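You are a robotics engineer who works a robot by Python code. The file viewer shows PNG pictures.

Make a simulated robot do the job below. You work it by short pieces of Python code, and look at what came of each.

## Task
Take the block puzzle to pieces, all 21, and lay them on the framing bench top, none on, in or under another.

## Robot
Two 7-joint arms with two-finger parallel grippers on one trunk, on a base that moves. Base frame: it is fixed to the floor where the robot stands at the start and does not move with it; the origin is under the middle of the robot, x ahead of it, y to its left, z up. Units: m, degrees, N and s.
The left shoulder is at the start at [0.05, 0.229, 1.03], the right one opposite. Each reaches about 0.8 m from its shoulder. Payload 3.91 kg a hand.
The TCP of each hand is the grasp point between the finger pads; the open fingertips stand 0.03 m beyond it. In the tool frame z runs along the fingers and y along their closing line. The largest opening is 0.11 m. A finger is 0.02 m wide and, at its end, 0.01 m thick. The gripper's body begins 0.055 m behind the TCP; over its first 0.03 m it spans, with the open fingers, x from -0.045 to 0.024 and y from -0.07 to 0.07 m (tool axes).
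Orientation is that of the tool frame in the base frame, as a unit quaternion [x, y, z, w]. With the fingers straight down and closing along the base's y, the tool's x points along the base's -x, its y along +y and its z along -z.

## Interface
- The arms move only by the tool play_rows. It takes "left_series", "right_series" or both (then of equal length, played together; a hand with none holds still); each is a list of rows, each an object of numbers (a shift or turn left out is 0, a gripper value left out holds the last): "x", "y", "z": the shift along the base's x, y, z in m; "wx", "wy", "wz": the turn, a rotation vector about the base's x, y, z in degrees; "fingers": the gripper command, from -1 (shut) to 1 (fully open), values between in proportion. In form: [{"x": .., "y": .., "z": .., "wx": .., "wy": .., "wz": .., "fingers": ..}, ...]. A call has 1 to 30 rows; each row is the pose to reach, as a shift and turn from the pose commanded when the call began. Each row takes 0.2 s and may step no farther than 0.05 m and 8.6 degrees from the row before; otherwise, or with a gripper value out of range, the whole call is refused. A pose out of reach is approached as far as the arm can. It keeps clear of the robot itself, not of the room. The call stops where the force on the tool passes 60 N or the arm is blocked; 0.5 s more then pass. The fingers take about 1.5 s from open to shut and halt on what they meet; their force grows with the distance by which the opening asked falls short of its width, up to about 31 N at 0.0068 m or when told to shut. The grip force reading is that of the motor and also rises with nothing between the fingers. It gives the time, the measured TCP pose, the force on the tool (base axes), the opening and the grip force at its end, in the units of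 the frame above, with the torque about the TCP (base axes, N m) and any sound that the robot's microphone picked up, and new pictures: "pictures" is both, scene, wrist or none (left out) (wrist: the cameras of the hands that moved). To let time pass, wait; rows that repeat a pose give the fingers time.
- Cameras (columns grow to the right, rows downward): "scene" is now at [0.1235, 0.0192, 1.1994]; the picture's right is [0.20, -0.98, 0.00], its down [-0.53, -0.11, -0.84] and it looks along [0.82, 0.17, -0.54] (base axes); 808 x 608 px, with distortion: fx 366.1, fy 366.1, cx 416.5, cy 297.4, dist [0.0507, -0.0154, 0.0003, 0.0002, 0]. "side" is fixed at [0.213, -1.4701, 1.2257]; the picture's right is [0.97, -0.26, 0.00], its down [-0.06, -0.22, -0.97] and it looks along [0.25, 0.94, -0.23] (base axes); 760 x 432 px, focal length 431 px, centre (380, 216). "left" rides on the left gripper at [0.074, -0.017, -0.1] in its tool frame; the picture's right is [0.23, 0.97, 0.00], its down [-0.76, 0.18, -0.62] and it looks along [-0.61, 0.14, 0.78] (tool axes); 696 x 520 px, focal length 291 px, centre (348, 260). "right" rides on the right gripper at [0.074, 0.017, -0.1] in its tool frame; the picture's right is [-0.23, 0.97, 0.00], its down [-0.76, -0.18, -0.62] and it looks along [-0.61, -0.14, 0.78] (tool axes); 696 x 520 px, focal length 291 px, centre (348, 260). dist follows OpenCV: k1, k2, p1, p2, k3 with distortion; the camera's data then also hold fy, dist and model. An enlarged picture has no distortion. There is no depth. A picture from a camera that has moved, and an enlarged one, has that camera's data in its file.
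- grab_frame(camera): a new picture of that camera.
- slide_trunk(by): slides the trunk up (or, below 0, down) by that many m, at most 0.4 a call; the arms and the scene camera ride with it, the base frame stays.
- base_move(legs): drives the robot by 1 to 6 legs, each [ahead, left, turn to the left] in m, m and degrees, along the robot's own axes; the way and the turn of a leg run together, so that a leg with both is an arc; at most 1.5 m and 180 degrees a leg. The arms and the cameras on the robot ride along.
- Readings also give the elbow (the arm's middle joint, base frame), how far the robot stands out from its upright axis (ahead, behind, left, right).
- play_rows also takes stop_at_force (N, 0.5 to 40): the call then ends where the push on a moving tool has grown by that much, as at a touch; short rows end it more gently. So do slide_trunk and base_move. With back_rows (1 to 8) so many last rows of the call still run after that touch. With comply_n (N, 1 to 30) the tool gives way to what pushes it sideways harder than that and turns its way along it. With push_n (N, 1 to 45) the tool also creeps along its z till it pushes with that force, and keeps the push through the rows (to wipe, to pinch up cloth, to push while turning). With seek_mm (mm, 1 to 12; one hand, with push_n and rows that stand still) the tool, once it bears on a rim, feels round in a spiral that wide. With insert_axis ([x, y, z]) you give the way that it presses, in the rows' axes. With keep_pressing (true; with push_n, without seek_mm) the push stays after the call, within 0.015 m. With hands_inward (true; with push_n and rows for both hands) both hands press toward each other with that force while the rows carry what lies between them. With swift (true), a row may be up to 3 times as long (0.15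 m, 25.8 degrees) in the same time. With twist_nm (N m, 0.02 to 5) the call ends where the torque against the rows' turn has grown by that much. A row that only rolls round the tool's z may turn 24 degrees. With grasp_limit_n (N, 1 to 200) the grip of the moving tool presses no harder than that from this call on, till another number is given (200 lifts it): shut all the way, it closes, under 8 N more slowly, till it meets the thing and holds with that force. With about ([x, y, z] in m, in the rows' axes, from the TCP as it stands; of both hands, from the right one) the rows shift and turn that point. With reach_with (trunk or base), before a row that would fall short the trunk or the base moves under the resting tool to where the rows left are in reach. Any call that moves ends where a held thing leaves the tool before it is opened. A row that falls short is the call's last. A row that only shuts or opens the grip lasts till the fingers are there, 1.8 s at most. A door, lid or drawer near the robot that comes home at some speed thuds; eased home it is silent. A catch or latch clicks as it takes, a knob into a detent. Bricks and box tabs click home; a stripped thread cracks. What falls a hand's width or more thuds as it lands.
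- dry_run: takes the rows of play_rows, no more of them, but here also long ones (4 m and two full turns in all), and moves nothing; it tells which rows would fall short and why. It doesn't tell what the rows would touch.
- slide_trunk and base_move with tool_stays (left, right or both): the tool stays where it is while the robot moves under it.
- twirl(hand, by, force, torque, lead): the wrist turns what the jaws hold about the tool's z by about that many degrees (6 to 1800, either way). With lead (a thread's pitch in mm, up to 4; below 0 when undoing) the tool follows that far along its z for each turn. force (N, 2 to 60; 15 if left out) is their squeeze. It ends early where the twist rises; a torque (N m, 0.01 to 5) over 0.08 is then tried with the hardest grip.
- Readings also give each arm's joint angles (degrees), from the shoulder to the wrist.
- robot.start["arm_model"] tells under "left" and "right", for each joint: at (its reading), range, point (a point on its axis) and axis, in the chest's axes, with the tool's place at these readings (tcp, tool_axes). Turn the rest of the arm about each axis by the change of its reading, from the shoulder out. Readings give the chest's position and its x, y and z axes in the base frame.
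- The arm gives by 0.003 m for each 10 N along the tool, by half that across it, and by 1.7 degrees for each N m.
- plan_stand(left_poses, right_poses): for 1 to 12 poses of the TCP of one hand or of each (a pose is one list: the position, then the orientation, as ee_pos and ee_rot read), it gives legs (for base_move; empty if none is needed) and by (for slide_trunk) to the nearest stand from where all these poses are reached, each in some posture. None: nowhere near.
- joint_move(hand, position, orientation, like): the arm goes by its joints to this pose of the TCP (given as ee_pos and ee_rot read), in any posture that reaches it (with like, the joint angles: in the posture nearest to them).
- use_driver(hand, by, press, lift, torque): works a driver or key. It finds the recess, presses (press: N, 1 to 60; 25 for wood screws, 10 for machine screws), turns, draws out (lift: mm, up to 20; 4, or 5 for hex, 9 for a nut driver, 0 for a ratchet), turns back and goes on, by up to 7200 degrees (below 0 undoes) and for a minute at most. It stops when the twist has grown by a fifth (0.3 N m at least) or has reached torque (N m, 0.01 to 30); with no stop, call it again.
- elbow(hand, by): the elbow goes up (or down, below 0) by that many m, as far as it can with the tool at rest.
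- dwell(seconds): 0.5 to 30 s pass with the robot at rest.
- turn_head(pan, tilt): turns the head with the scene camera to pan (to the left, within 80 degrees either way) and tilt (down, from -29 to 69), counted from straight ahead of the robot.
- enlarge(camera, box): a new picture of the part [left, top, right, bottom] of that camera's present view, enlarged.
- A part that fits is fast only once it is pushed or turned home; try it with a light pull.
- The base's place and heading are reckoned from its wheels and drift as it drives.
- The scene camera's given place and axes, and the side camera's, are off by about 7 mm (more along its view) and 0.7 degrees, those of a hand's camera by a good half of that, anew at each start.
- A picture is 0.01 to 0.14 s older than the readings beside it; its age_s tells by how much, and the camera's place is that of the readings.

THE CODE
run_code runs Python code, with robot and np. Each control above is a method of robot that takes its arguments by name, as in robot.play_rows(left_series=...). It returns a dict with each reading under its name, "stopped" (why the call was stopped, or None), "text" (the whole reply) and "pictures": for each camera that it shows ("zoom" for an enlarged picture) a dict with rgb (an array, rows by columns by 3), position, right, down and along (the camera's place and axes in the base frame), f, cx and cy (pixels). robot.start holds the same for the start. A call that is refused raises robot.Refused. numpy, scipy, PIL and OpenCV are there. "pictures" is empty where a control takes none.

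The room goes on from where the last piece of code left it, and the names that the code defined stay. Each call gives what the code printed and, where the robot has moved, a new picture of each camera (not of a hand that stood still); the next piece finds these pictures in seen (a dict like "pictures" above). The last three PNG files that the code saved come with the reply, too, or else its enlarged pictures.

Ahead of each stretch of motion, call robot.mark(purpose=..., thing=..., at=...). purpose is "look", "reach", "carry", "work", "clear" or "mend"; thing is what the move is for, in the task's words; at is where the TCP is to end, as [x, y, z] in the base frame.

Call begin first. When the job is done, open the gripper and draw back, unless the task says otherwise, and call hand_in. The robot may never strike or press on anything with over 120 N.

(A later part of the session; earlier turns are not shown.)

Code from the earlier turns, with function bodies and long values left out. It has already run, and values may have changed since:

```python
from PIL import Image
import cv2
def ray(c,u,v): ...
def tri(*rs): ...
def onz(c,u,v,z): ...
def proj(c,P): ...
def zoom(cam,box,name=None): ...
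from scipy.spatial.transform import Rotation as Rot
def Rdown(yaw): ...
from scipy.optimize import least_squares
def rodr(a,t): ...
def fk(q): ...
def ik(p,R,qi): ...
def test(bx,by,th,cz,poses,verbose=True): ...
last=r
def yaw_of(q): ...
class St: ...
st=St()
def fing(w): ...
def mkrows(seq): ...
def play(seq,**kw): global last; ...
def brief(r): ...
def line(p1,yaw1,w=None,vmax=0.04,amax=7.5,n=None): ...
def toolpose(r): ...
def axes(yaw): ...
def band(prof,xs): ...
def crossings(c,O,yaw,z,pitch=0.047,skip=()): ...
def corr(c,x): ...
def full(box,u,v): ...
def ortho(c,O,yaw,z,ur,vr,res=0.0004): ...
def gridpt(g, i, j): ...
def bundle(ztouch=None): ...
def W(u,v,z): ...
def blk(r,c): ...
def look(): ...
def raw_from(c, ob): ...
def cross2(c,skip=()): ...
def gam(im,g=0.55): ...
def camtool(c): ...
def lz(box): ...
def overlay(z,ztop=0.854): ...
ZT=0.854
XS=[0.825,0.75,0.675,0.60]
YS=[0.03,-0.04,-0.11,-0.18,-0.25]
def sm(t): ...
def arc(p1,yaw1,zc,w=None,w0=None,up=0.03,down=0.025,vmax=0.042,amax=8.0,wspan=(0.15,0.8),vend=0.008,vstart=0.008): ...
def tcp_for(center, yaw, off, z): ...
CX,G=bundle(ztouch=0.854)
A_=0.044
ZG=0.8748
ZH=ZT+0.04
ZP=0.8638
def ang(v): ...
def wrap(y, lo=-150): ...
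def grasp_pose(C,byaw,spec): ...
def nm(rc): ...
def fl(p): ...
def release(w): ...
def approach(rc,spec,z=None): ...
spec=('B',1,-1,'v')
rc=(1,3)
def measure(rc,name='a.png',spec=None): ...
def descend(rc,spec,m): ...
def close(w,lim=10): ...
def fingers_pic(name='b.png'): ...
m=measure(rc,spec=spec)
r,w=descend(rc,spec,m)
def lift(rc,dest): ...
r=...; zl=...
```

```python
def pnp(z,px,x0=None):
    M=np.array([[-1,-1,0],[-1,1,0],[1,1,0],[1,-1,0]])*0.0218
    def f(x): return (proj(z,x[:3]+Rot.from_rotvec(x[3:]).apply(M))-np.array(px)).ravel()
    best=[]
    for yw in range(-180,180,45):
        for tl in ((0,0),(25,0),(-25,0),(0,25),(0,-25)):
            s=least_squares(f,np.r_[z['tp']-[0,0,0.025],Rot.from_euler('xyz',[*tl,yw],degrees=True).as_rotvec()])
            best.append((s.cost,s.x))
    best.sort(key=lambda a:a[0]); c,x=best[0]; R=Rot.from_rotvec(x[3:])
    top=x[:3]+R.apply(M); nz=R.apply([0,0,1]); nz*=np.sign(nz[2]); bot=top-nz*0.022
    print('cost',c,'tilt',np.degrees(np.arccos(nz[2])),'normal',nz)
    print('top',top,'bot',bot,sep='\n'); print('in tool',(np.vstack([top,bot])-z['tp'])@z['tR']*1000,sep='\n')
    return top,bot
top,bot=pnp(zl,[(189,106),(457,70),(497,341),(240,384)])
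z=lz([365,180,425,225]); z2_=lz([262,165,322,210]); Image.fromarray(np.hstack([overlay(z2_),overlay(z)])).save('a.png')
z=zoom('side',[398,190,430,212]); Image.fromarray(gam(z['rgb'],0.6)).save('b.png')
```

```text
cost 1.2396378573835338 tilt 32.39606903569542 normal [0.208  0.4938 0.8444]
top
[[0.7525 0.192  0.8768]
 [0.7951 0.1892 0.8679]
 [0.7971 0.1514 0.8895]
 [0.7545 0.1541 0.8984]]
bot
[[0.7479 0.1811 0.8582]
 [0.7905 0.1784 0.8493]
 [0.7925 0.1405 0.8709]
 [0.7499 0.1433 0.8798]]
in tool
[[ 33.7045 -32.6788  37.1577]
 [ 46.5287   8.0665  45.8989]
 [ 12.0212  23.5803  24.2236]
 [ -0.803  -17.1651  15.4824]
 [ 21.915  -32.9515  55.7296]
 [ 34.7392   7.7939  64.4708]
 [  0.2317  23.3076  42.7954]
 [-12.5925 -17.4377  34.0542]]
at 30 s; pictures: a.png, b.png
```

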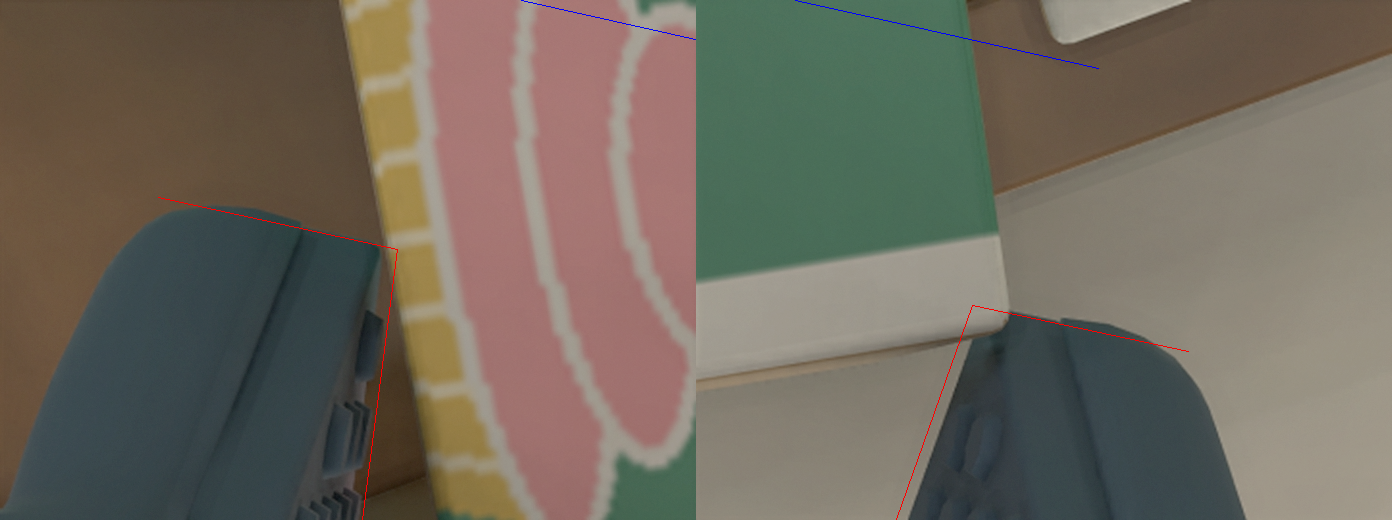

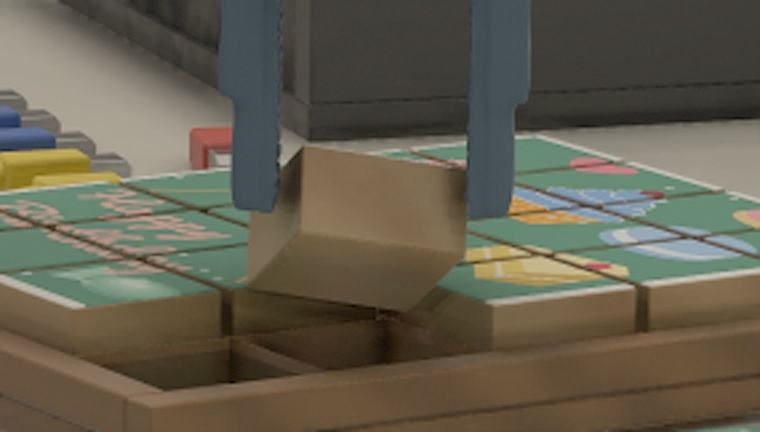

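```python
p0=st.p.copy(); dest=tcp_for((XS[1]-0.003,YS[0]),st.yaw,(0.022,-0.003),0.902)
robot.mark(purpose="carry",thing=nm(rc),at=fl(np.r_[dest[:2],0.868]))
seq=[]; n=11
for k in range(1,n+1):
    t=k/n; s=sm(t); 
    zz=p0[2]+0.011*sm(t/0.3)+(dest[2]-p0[2]-0.011)*sm((t-0.6)/0.4)
    seq.append((np.r_[p0[:2]+(dest[:2]-p0[:2])*s,zz],st.yaw,None))
r=play(seq); brief(r)
zl=lz([240,90,440,270]); Image.fromarray(gam(zl['rgb'],0.7)).save('a.png')
zoom('side',[395,185,455,227],'c.png')
```

```text
t 32.9 stop None pos [0.7421, 0.0085, 0.9018] err mm [ 0.2  0.1 -0.2] yaw -111.1 F [-0.2, -0.2, 0.4] w 0.047 g 8.4 q [52.8, 90.4, -54.9, 109.2, 89.7, -88.1, -37.8]
at 33 s; pictures: scene, left, side, a.png, c.png
```

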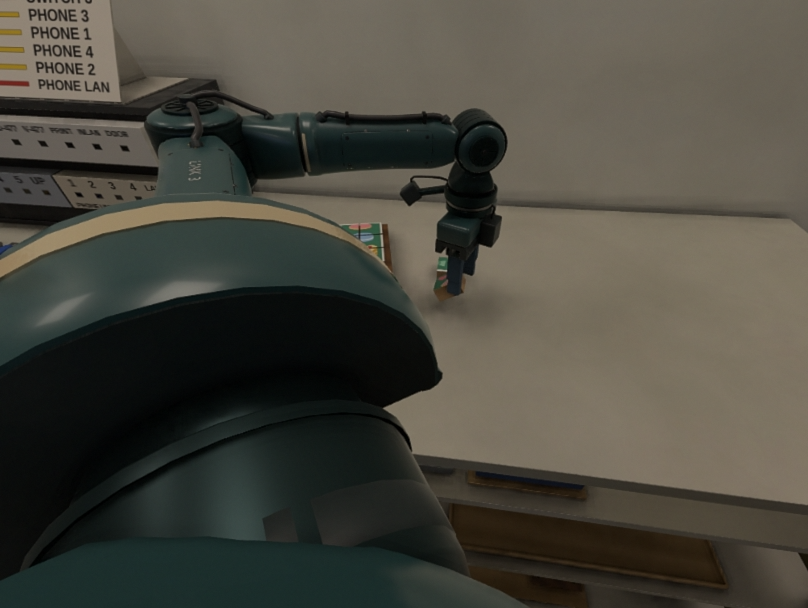

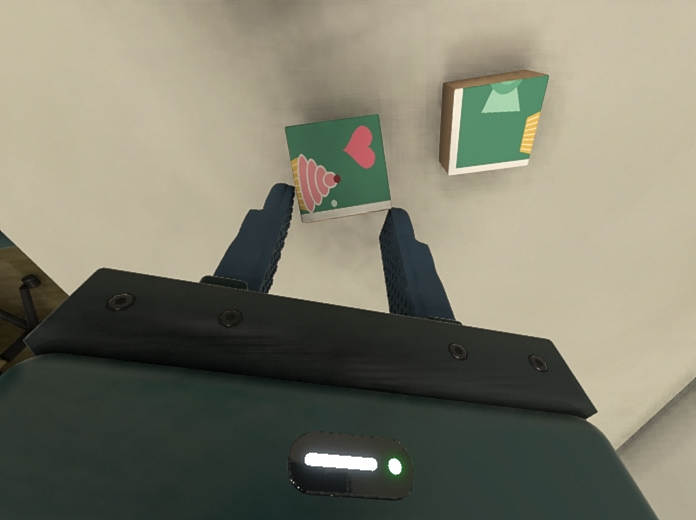

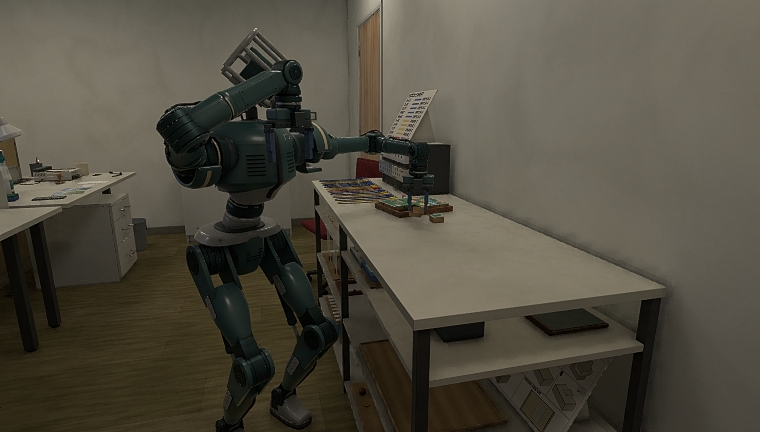

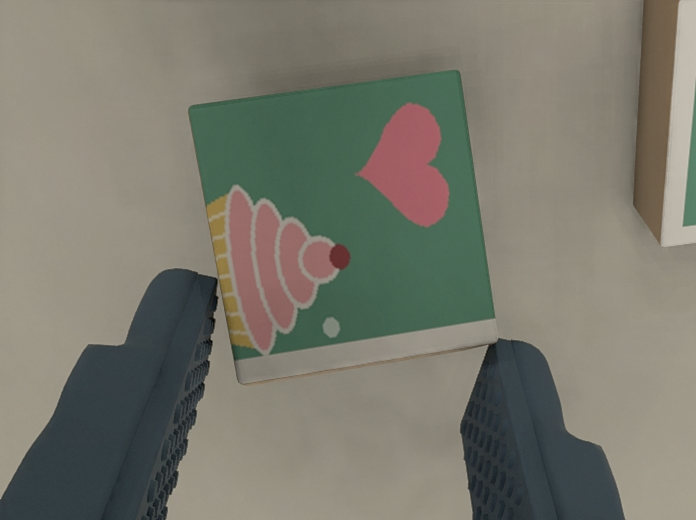

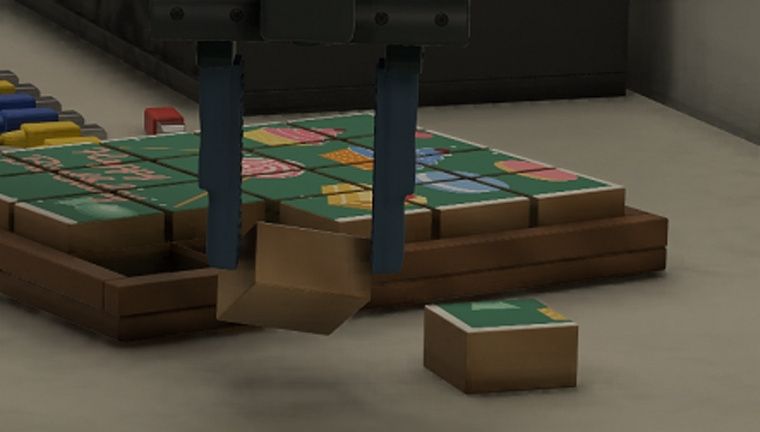

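```python
p0=st.p.copy(); xt=Rdown(st.yaw).apply([1,0,0]); seq=[]
for dx,z in ((0.003,0.898),(0.007,0.893),(0.009,0.888),(0.008,0.8845),(0.005,0.8815),(0.002,0.878),(0,0.8745),(-0.001,0.871),(-0.002,0.8685),(-0.002,0.867)):
    q=p0+xt*dx; q[2]=z; seq.append((q,st.yaw,None))
r=play(seq,stop_at_force=4); brief(r)
zl=lz([240,70,440,270]); Image.fromarray(gam(zl['rgb'],0.7)).save('a.png')
zoom('side',[395,190,455,232],'c.png')
```

```text
t 35.4 stop None pos [0.7403, 0.0067, 0.8667] err mm [-0.9  0.2 -0.3] yaw -111.1 F [0.1, -0.3, 0.7] w 0.0457 g 8.4 q [49.5, 89.3, -57.6, 108.7, 87.1, -82.7, -37.3]
at 35 s; pictures: scene, left, side, a.png, c.png
```

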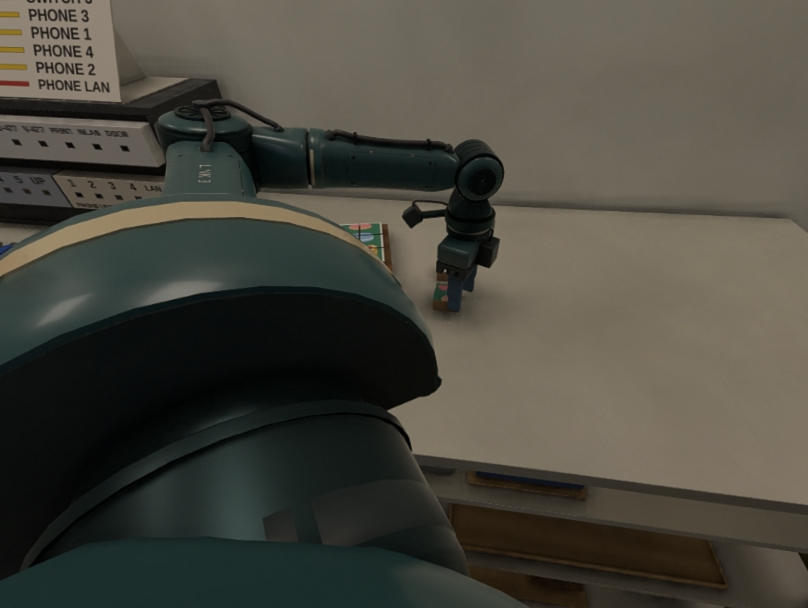

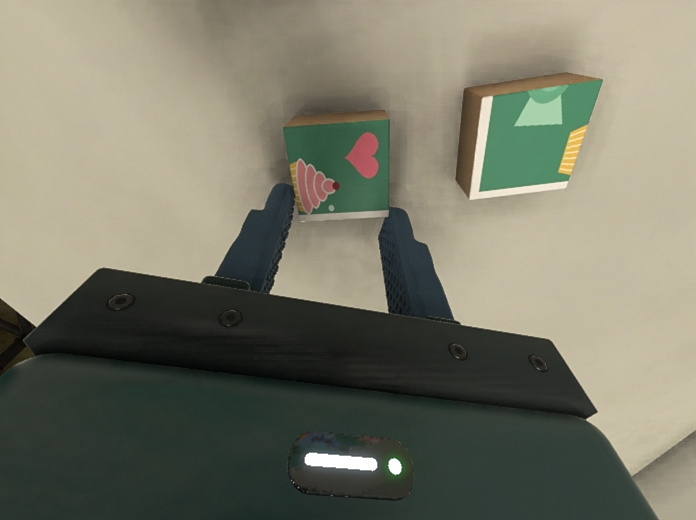

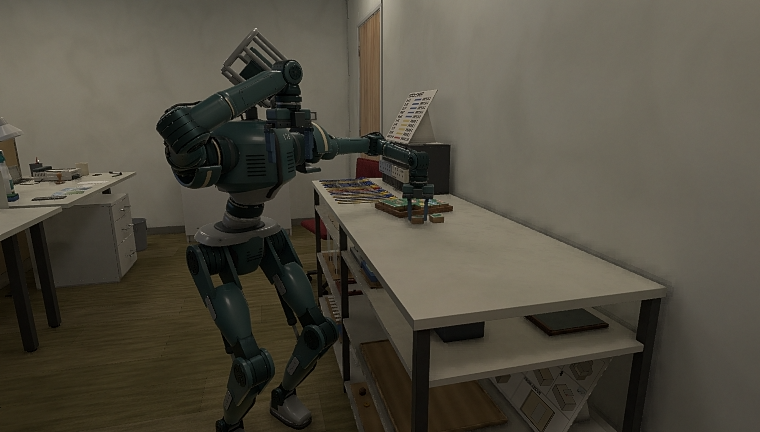

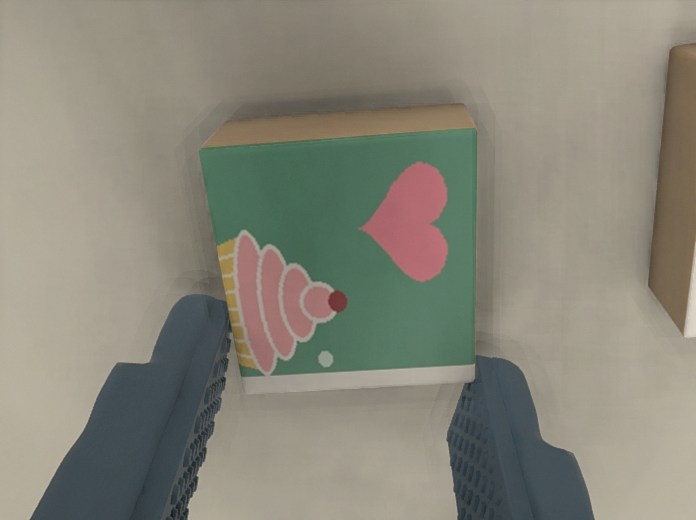

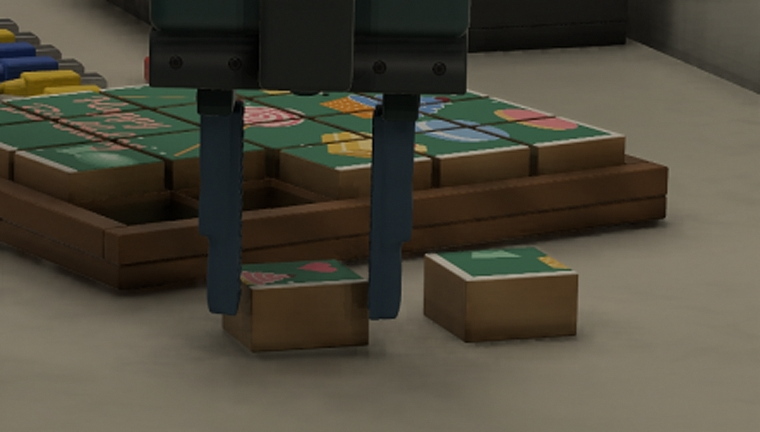

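```python
placed=[((XS[0],YS[0]),0),((XS[1]-0.003,YS[0]),-5)]
def grasp_pose(C,byaw,spec):
    U,V=axes(byaw); U=U[:2];V=V[:2]; C=np.array(C[:2]); k=spec[0]
    if k=='P':
        d=U if spec[1]=='u' else V
        return C,wrap(ang(d)-90,spec[2] if len(spec)>2 else -150),A_-0.001,0.058
    su,sv=spec[1],spec[2]
    if k=='A':
        n=-(su*U+sv*V)/np.sqrt(2); d=np.array([-n[1],n[0]])
        return C+n*(0.0019-0.0097),wrap(ang(d)-90),0.0612,0.074
    ph=np.radians(24); de=0.0013
    if spec[3]=='v': f=sv*V; g=su*U
    else: f=su*U; g=sv*V
    Pn=C+A_/2*(g-f); d=-f*np.cos(ph)+g*np.sin(ph); n=-g*np.cos(ph)-f*np.sin(ph)
    w=A_/np.cos(ph)+de*np.tan(ph)
    return Pn-d*(w/2-0.0004)+n*(de-0.0097),wrap(ang(d)-90),w-0.0016,0.064
release(0.056)
spec=('B',1,-1,'v'); rc=(2,3)
r=approach(rc,spec); brief(r)
m=measure(rc,spec=spec)
```

```text
t 38.4 stop None pos [0.8231, 0.1538, 0.8935] err mm [ 0.6  0.4 -0.5] yaw -100.1 F [-0.5, 0.9, 0.0] w 0.0641 g 0.1 q [49.8, 106.1, -64.0, 93.2, 99.9, -76.4, -57.4]
block (2, 3) off mm (u,v) [0.3 0.4] yaw 13.7 {'L': [-1, 1], 'R*': [0, 0], 'T*': [-1, -1], 'B*': [0, 1]} tool-cmd mm [ 0.4 -0.4  0.3]
at 38 s; pictures: scene, left, side, a.png
```

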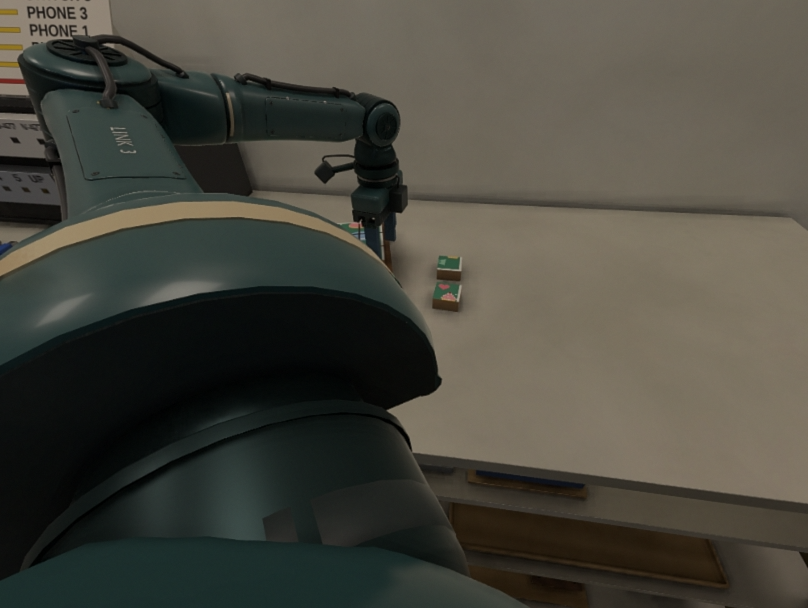

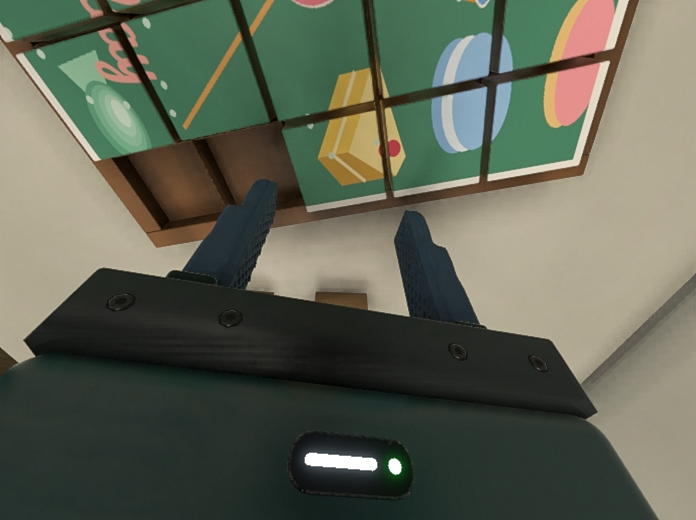

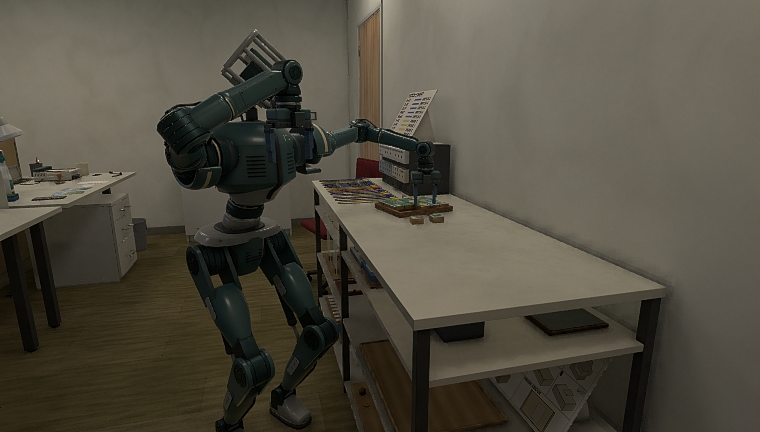

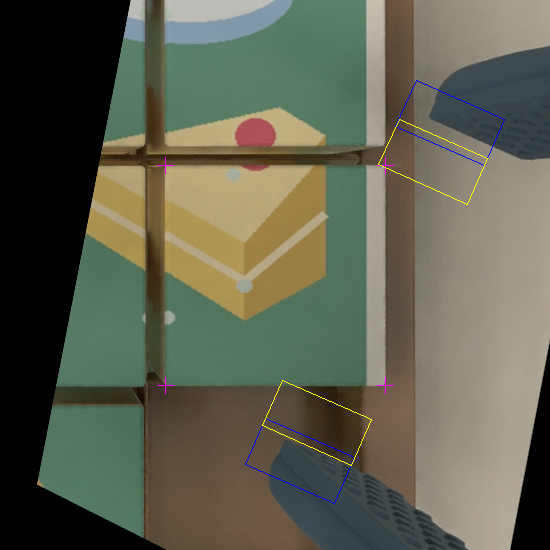

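```python
r,w=descend(rc,spec,m); brief(r); print(w)
fingers_pic()
```

```text
t 39.7 stop None pos [0.8219, 0.1528, 0.8749] err mm [-0.6 -0.8  0.1] yaw -100.1 F [-0.6, 0.1, 0.0] w 0.0641 g 0.0 q [48.9, 105.2, -66.2, 92.9, 99.5, -73.2, -57.3]
0.04714279354516715
at 40 s; pictures: scene, left, side, b.png
```

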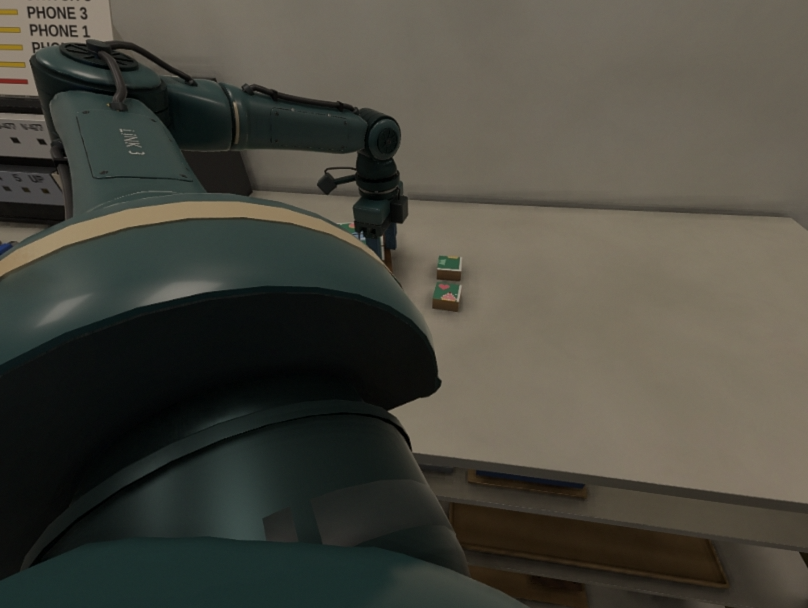

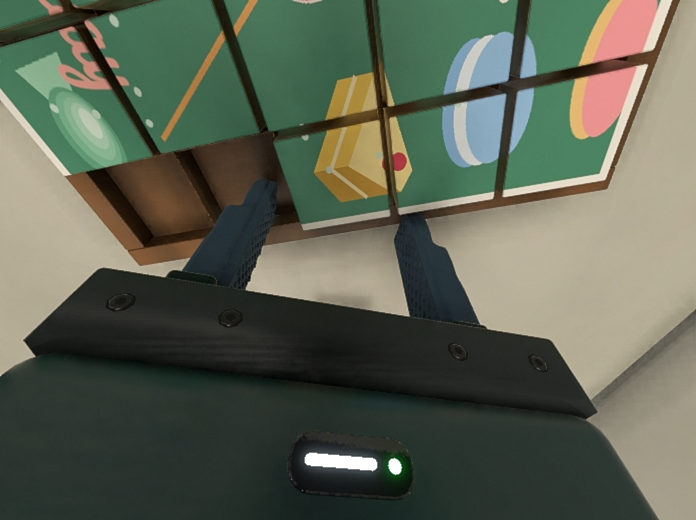

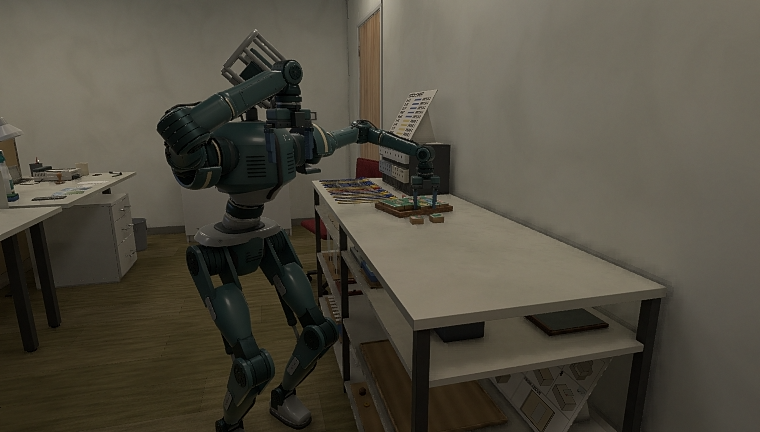

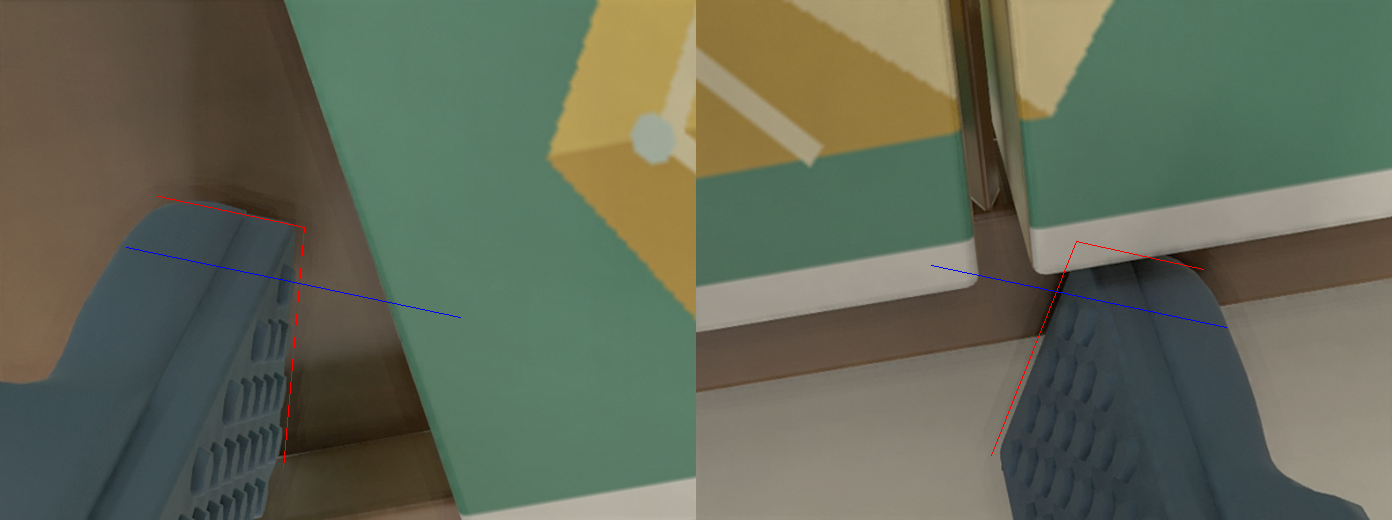

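```python
M=Rdown(st.yaw); q=st.p+M.apply([0.0009,-0.0003,0])
r=play([(q,st.yaw,None),(q,st.yaw,w-0.012)],grasp_limit_n=10); brief(r)
fingers_pic('a.png')
```

```text
t 41.4 stop None pos [0.8215, 0.1528, 0.8747] err mm [-0.8 -1.7 -0.1] yaw -100.1 F [0.9, 0.1, 0.0] w 0.0478 g 8.5 q [48.8, 105.3, -66.3, 92.9, 99.6, -73.1, -57.4]
at 41 s; pictures: scene, left, side, a.png
```

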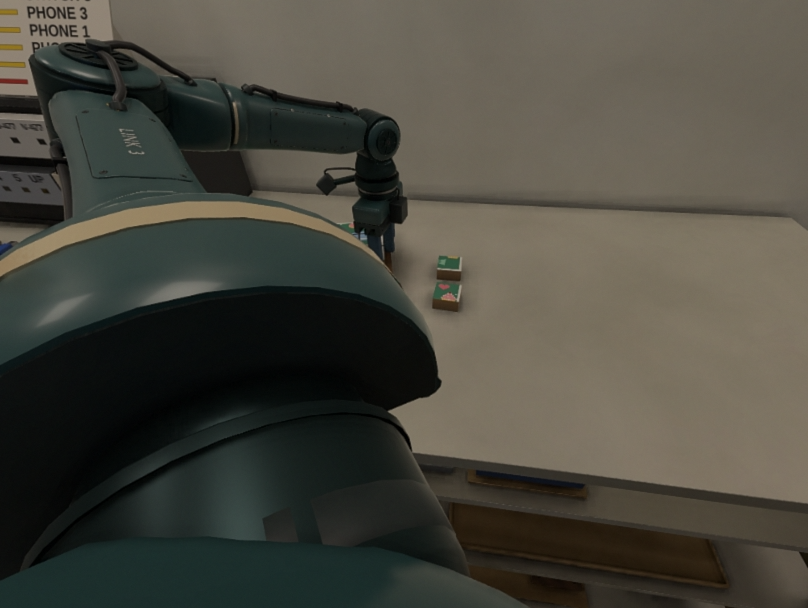

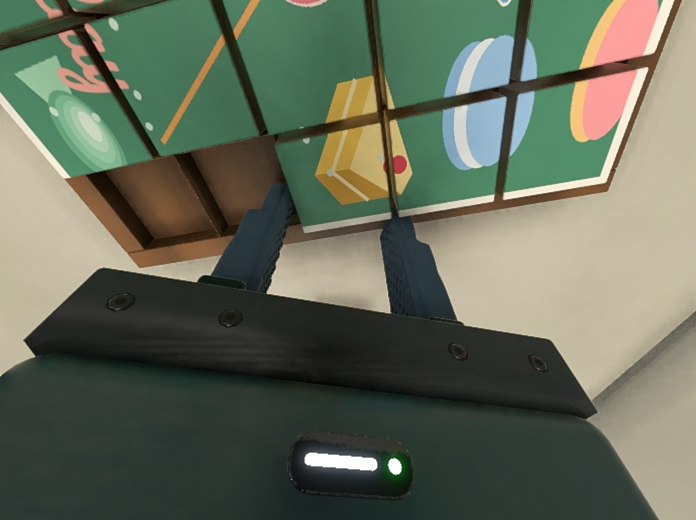

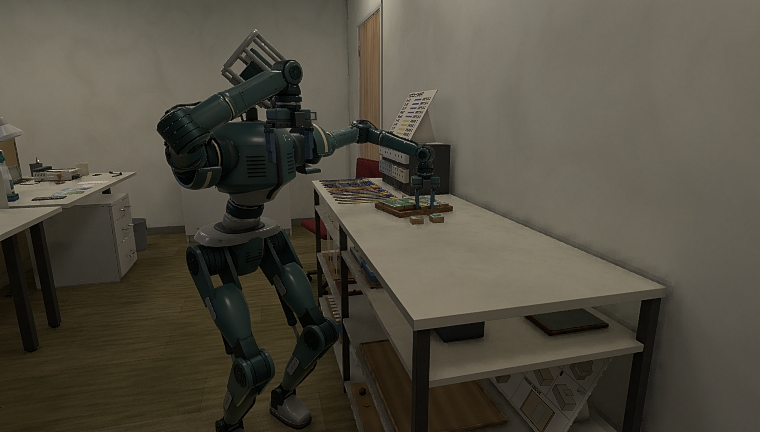

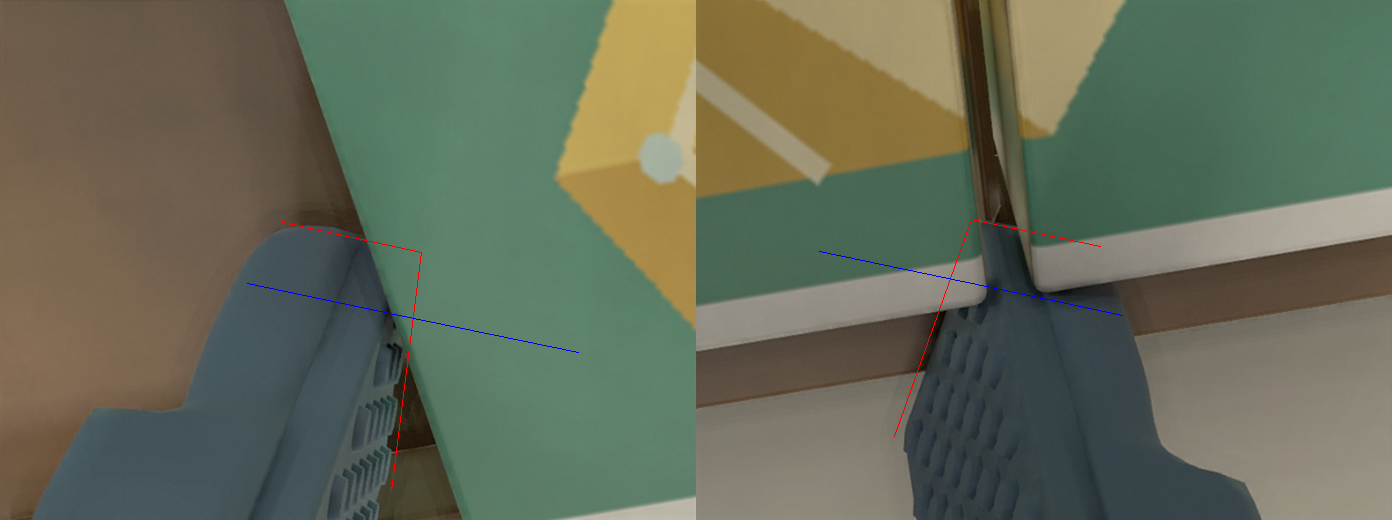

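```python
held_off=Rdown(st.yaw).inv().apply(np.r_[m['C'][:2]-st.p[:2],0])[:2]; print(held_off)
r=lift(rc,[XS[2],YS[0],ZP]); brief(r)
zl=lz([240,70,440,270]); Image.fromarray(gam(zl['rgb'],0.7)).save('b.png')
zoom('side',[395,180,455,222],'c.png')
```

```text
[ 0.0183 -0.0042]
t 42.9 stop None pos [0.8222, 0.1548, 0.9116] err mm [-0.1  0.3 -1.2] yaw -100.1 F [-0.3, -0.3, -0.6] w 0.0471 g 8.3 q [50.1, 106.9, -61.4, 93.0, 100.5, -79.5, -57.8]
at 43 s; pictures: scene, left, side, b.png, c.png
```

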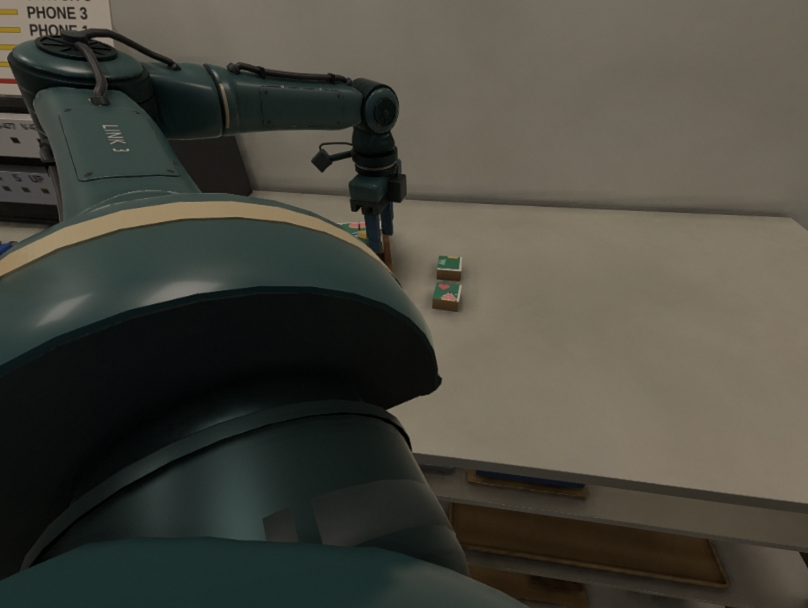

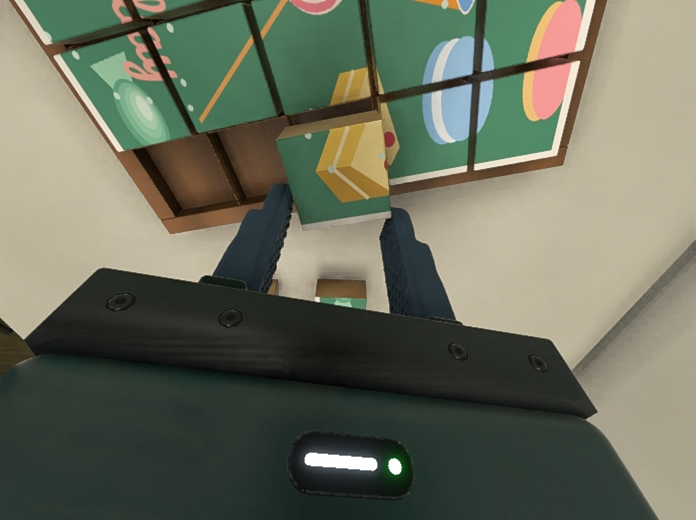

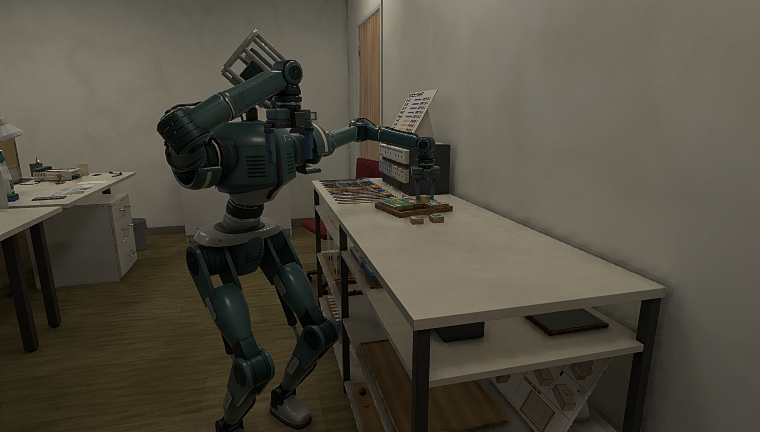

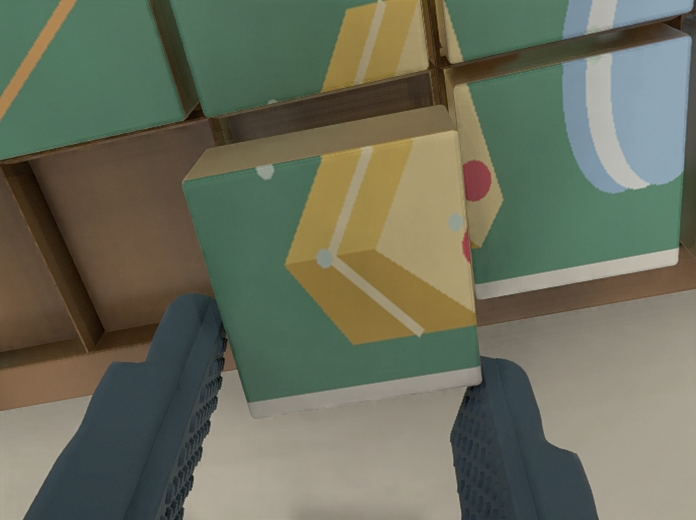

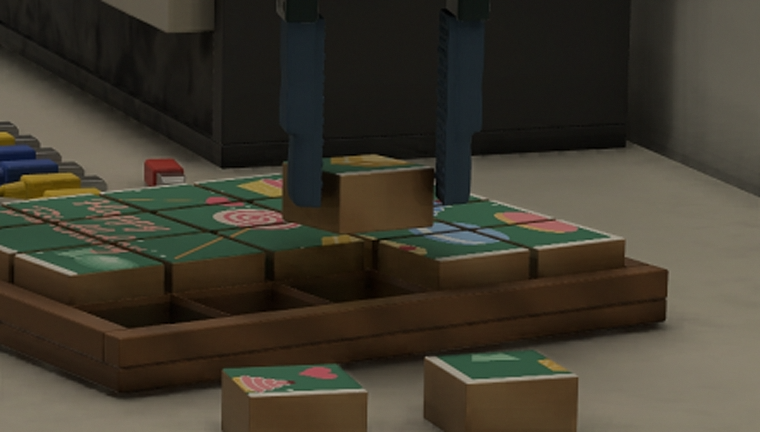

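```python
def rect(c,yaw,a,b):
    R=Rot.from_euler('z',yaw,degrees=True).as_matrix()[:2,:2]
    return np.array(c[:2])+np.array([[-a,-b],[a,-b],[a,b],[-a,b]])@R.T
def gap(P,Q):
    best=-1
    for A in (P,Q):
        for i in range(4):
            e=A[(i+1)%4]-A[i]; n=np.array([e[1],-e[0]])/np.linalg.norm(e)
            best=max(best,(Q@n).min()-(P@n).max(),(P@n).min()-(Q@n).max())
    return best
def clearance(tcp,yaw,w):
    M=Rdown(yaw); g=1
    for sy in (-1,1):
        F=rect(tcp+M.apply([0,sy*(w/2+0.005),0]),yaw,0.01,0.005)
        for c,by in placed: g=min(g,gap(F,rect(c,by,0.022,0.022)))
    return g
def carry(rc,spot,yaw,off,up=0.0,zc=0.918,vmax=0.04):
    tgt=tcp_for(spot,yaw,off,ZP+0.0003); wrel=last['left_width']+0.008
    cl=clearance(tgt,yaw,wrel); assert cl>0.003,cl
    robot.mark(purpose="carry",thing=nm(rc),at=fl(tgt))
    seq=arc(tgt,yaw,zc,up=up,down=0.03,vmax=vmax,vstart=0.004,vend=0.004)
    r=play(seq); print('carry rows',len(seq),'finger clearance %.0f mm'%(cl*1000)); return r
w0=last['left_width']
r=carry(rc,(XS[2],YS[0]),-112,held_off,vmax=0.03); brief(r)
if abs(r['left_width']-w0)<0.004:
    placed.append(((XS[2],YS[0]),0))
    release(0.056)
    spec=('A',1,1); rc=(4,3)
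    r=approach(rc,spec); brief(r)
    m=measure(rc,spec=spec)
```

```text
carry rows 12 finger clearance 12 mm
t 45.6 stop None pos [0.6722, 0.0114, 0.8637] err mm [ 0.2 -0.  -0.4] yaw -112.0 F [-0.5, 0.2, 0.0] w 0.0471 g 7.7 q [47.9, 94.2, -59.3, 123.8, 86.4, -79.2, -27.0]
t 49.5 stop None pos [0.9202, 0.1921, 0.8927] err mm [ 0.  -0.4 -1.3] yaw -31.0 F [0.0, 0.6, 0.3] w 0.0739 g 0.0 q [51.1, 90.7, -55.9, 59.2, 93.0, -86.0, -8.1]
block (4, 3) off mm (u,v) [0.  0.9] yaw 13.9 {'L': [-5, -4], 'R*': [0, 0], 'T*': [0, 0], 'B': [5, 1]} tool-cmd mm [0.3 0.  0.9]
at 49 s; pictures: scene, left, side, a.png
```

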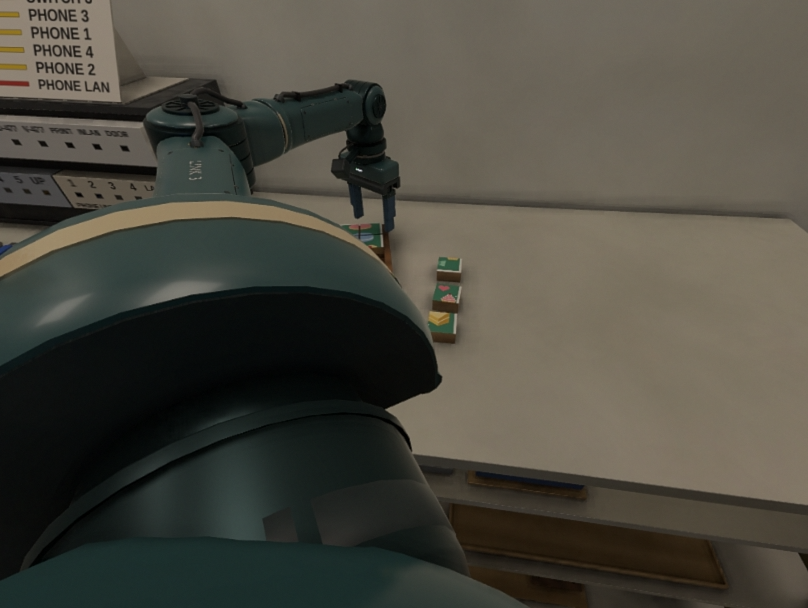

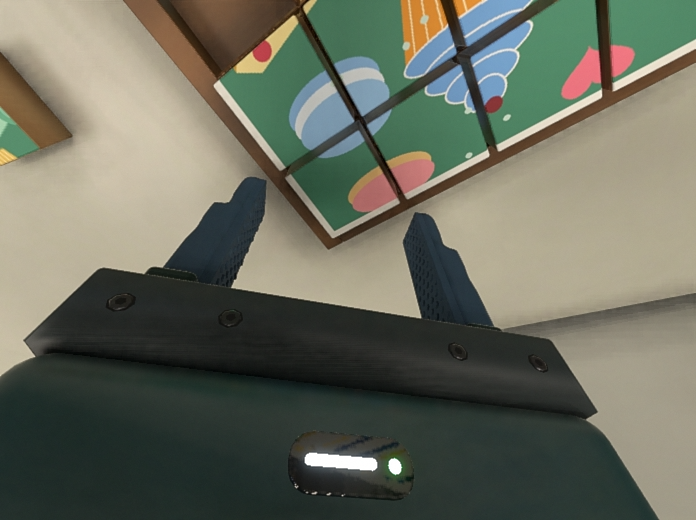

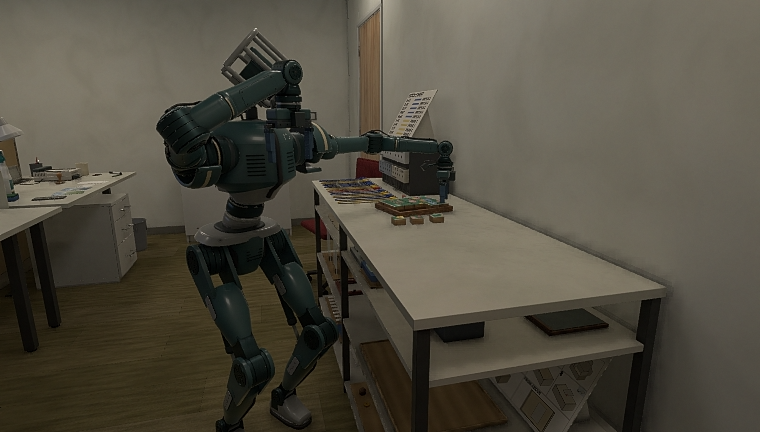

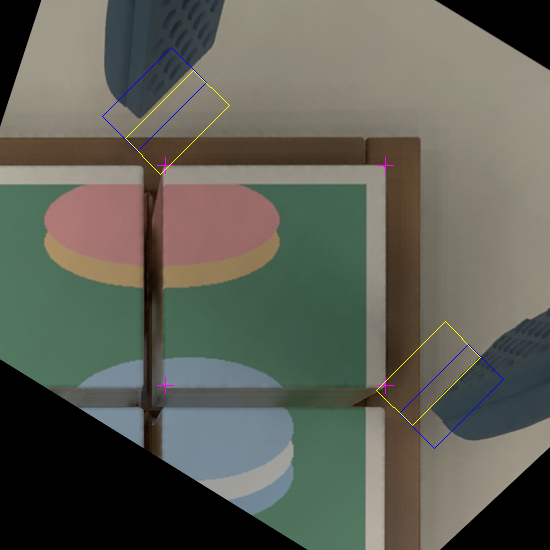

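```python
def lz(box):
    z=zoom('left',box); tp,tR=camtool(z); dz=st.p[2]-tp[2]
    if abs(dz)<0.003: z['position']=z['position']+[0,0,dz]; tp=tp+[0,0,dz]
    z=corr(z,CX); z['tp']=tp; z['tR']=tR; return z
def pinch(rc,spec,m):
    """descend, check, close; returns held offset or None"""
    r,w=descend(rc,spec,m)
    if r['stopped']: brief(r); return None
    m2=measure(rc,name=None)
    xy,yw,w,op=grasp_pose(m2['C'],m2['yaw'],spec)
    e=Rdown(st.yaw).inv().apply(np.r_[xy-m2['tp'][:2],0])[:2]; ey=(yw-m2['tyaw']+90)%180-90
    print('left to go (tool x,y) mm',np.round(e*1000,1),'yaw %.1f'%ey)
    if np.abs(e).max()>0.0025 or abs(ey)>2: fingers_pic('b.png'); return None
    if spec[0]=='A' and (abs(e[0])>0.0006 or abs(e[1])>0.001):
        q=st.p+Rdown(st.yaw).apply([e[0],e[1],0]); r=play([(q,st.yaw,None),(q,st.yaw,w-0.012)],grasp_limit_n=10); C=xy+(m2['C'][:2]-xy)
        off=Rdown(st.yaw).inv().apply(np.r_[m2['C'][:2]-xy,0])[:2]
    else:
        r=close(w); off=Rdown(st.yaw).inv().apply(np.r_[m2['C'][:2]-m2['tp'][:2],0])[:2]
    brief(r)
    if abs(r['left_width']-w)>0.002: fingers_pic('b.png'); return None
    return np.array([off[0],0])
m=measure(rc,spec=spec)
off=pinch(rc,spec,m); print(off)
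fingers_pic('b.png')
```

```text
block (4, 3) off mm (u,v) [-0.4  0.4] yaw 13.9 {'L': [-2, -1], 'R*': [0, 0], 'T*': [0, 0], 'B': [2, -1]} tool-cmd mm [0.3 0.  0. ]
block (4, 3) off mm (u,v) [-0.9 -0.7] yaw 13.9 {'L': [1, 3], 'R*': [0, 1], 'T*': [0, 0], 'B': [-1, -5]} tool-cmd mm [-0.6 -0.1  0. ]
left to go (tool x,y) mm [0.4 0.2] yaw -0.0
t 52.0 stop None pos [0.9199, 0.1927, 0.8742] err mm [-0.3 -0.2 -0.6] yaw -31.0 F [-0.4, 0.7, 0.6] w 0.0614 g 8.4 q [49.1, 90.4, -57.7, 58.9, 94.8, -82.7, -8.3]
[0.0082 0.    ]
at 52 s; pictures: scene, left, side, a.png, b.png
```

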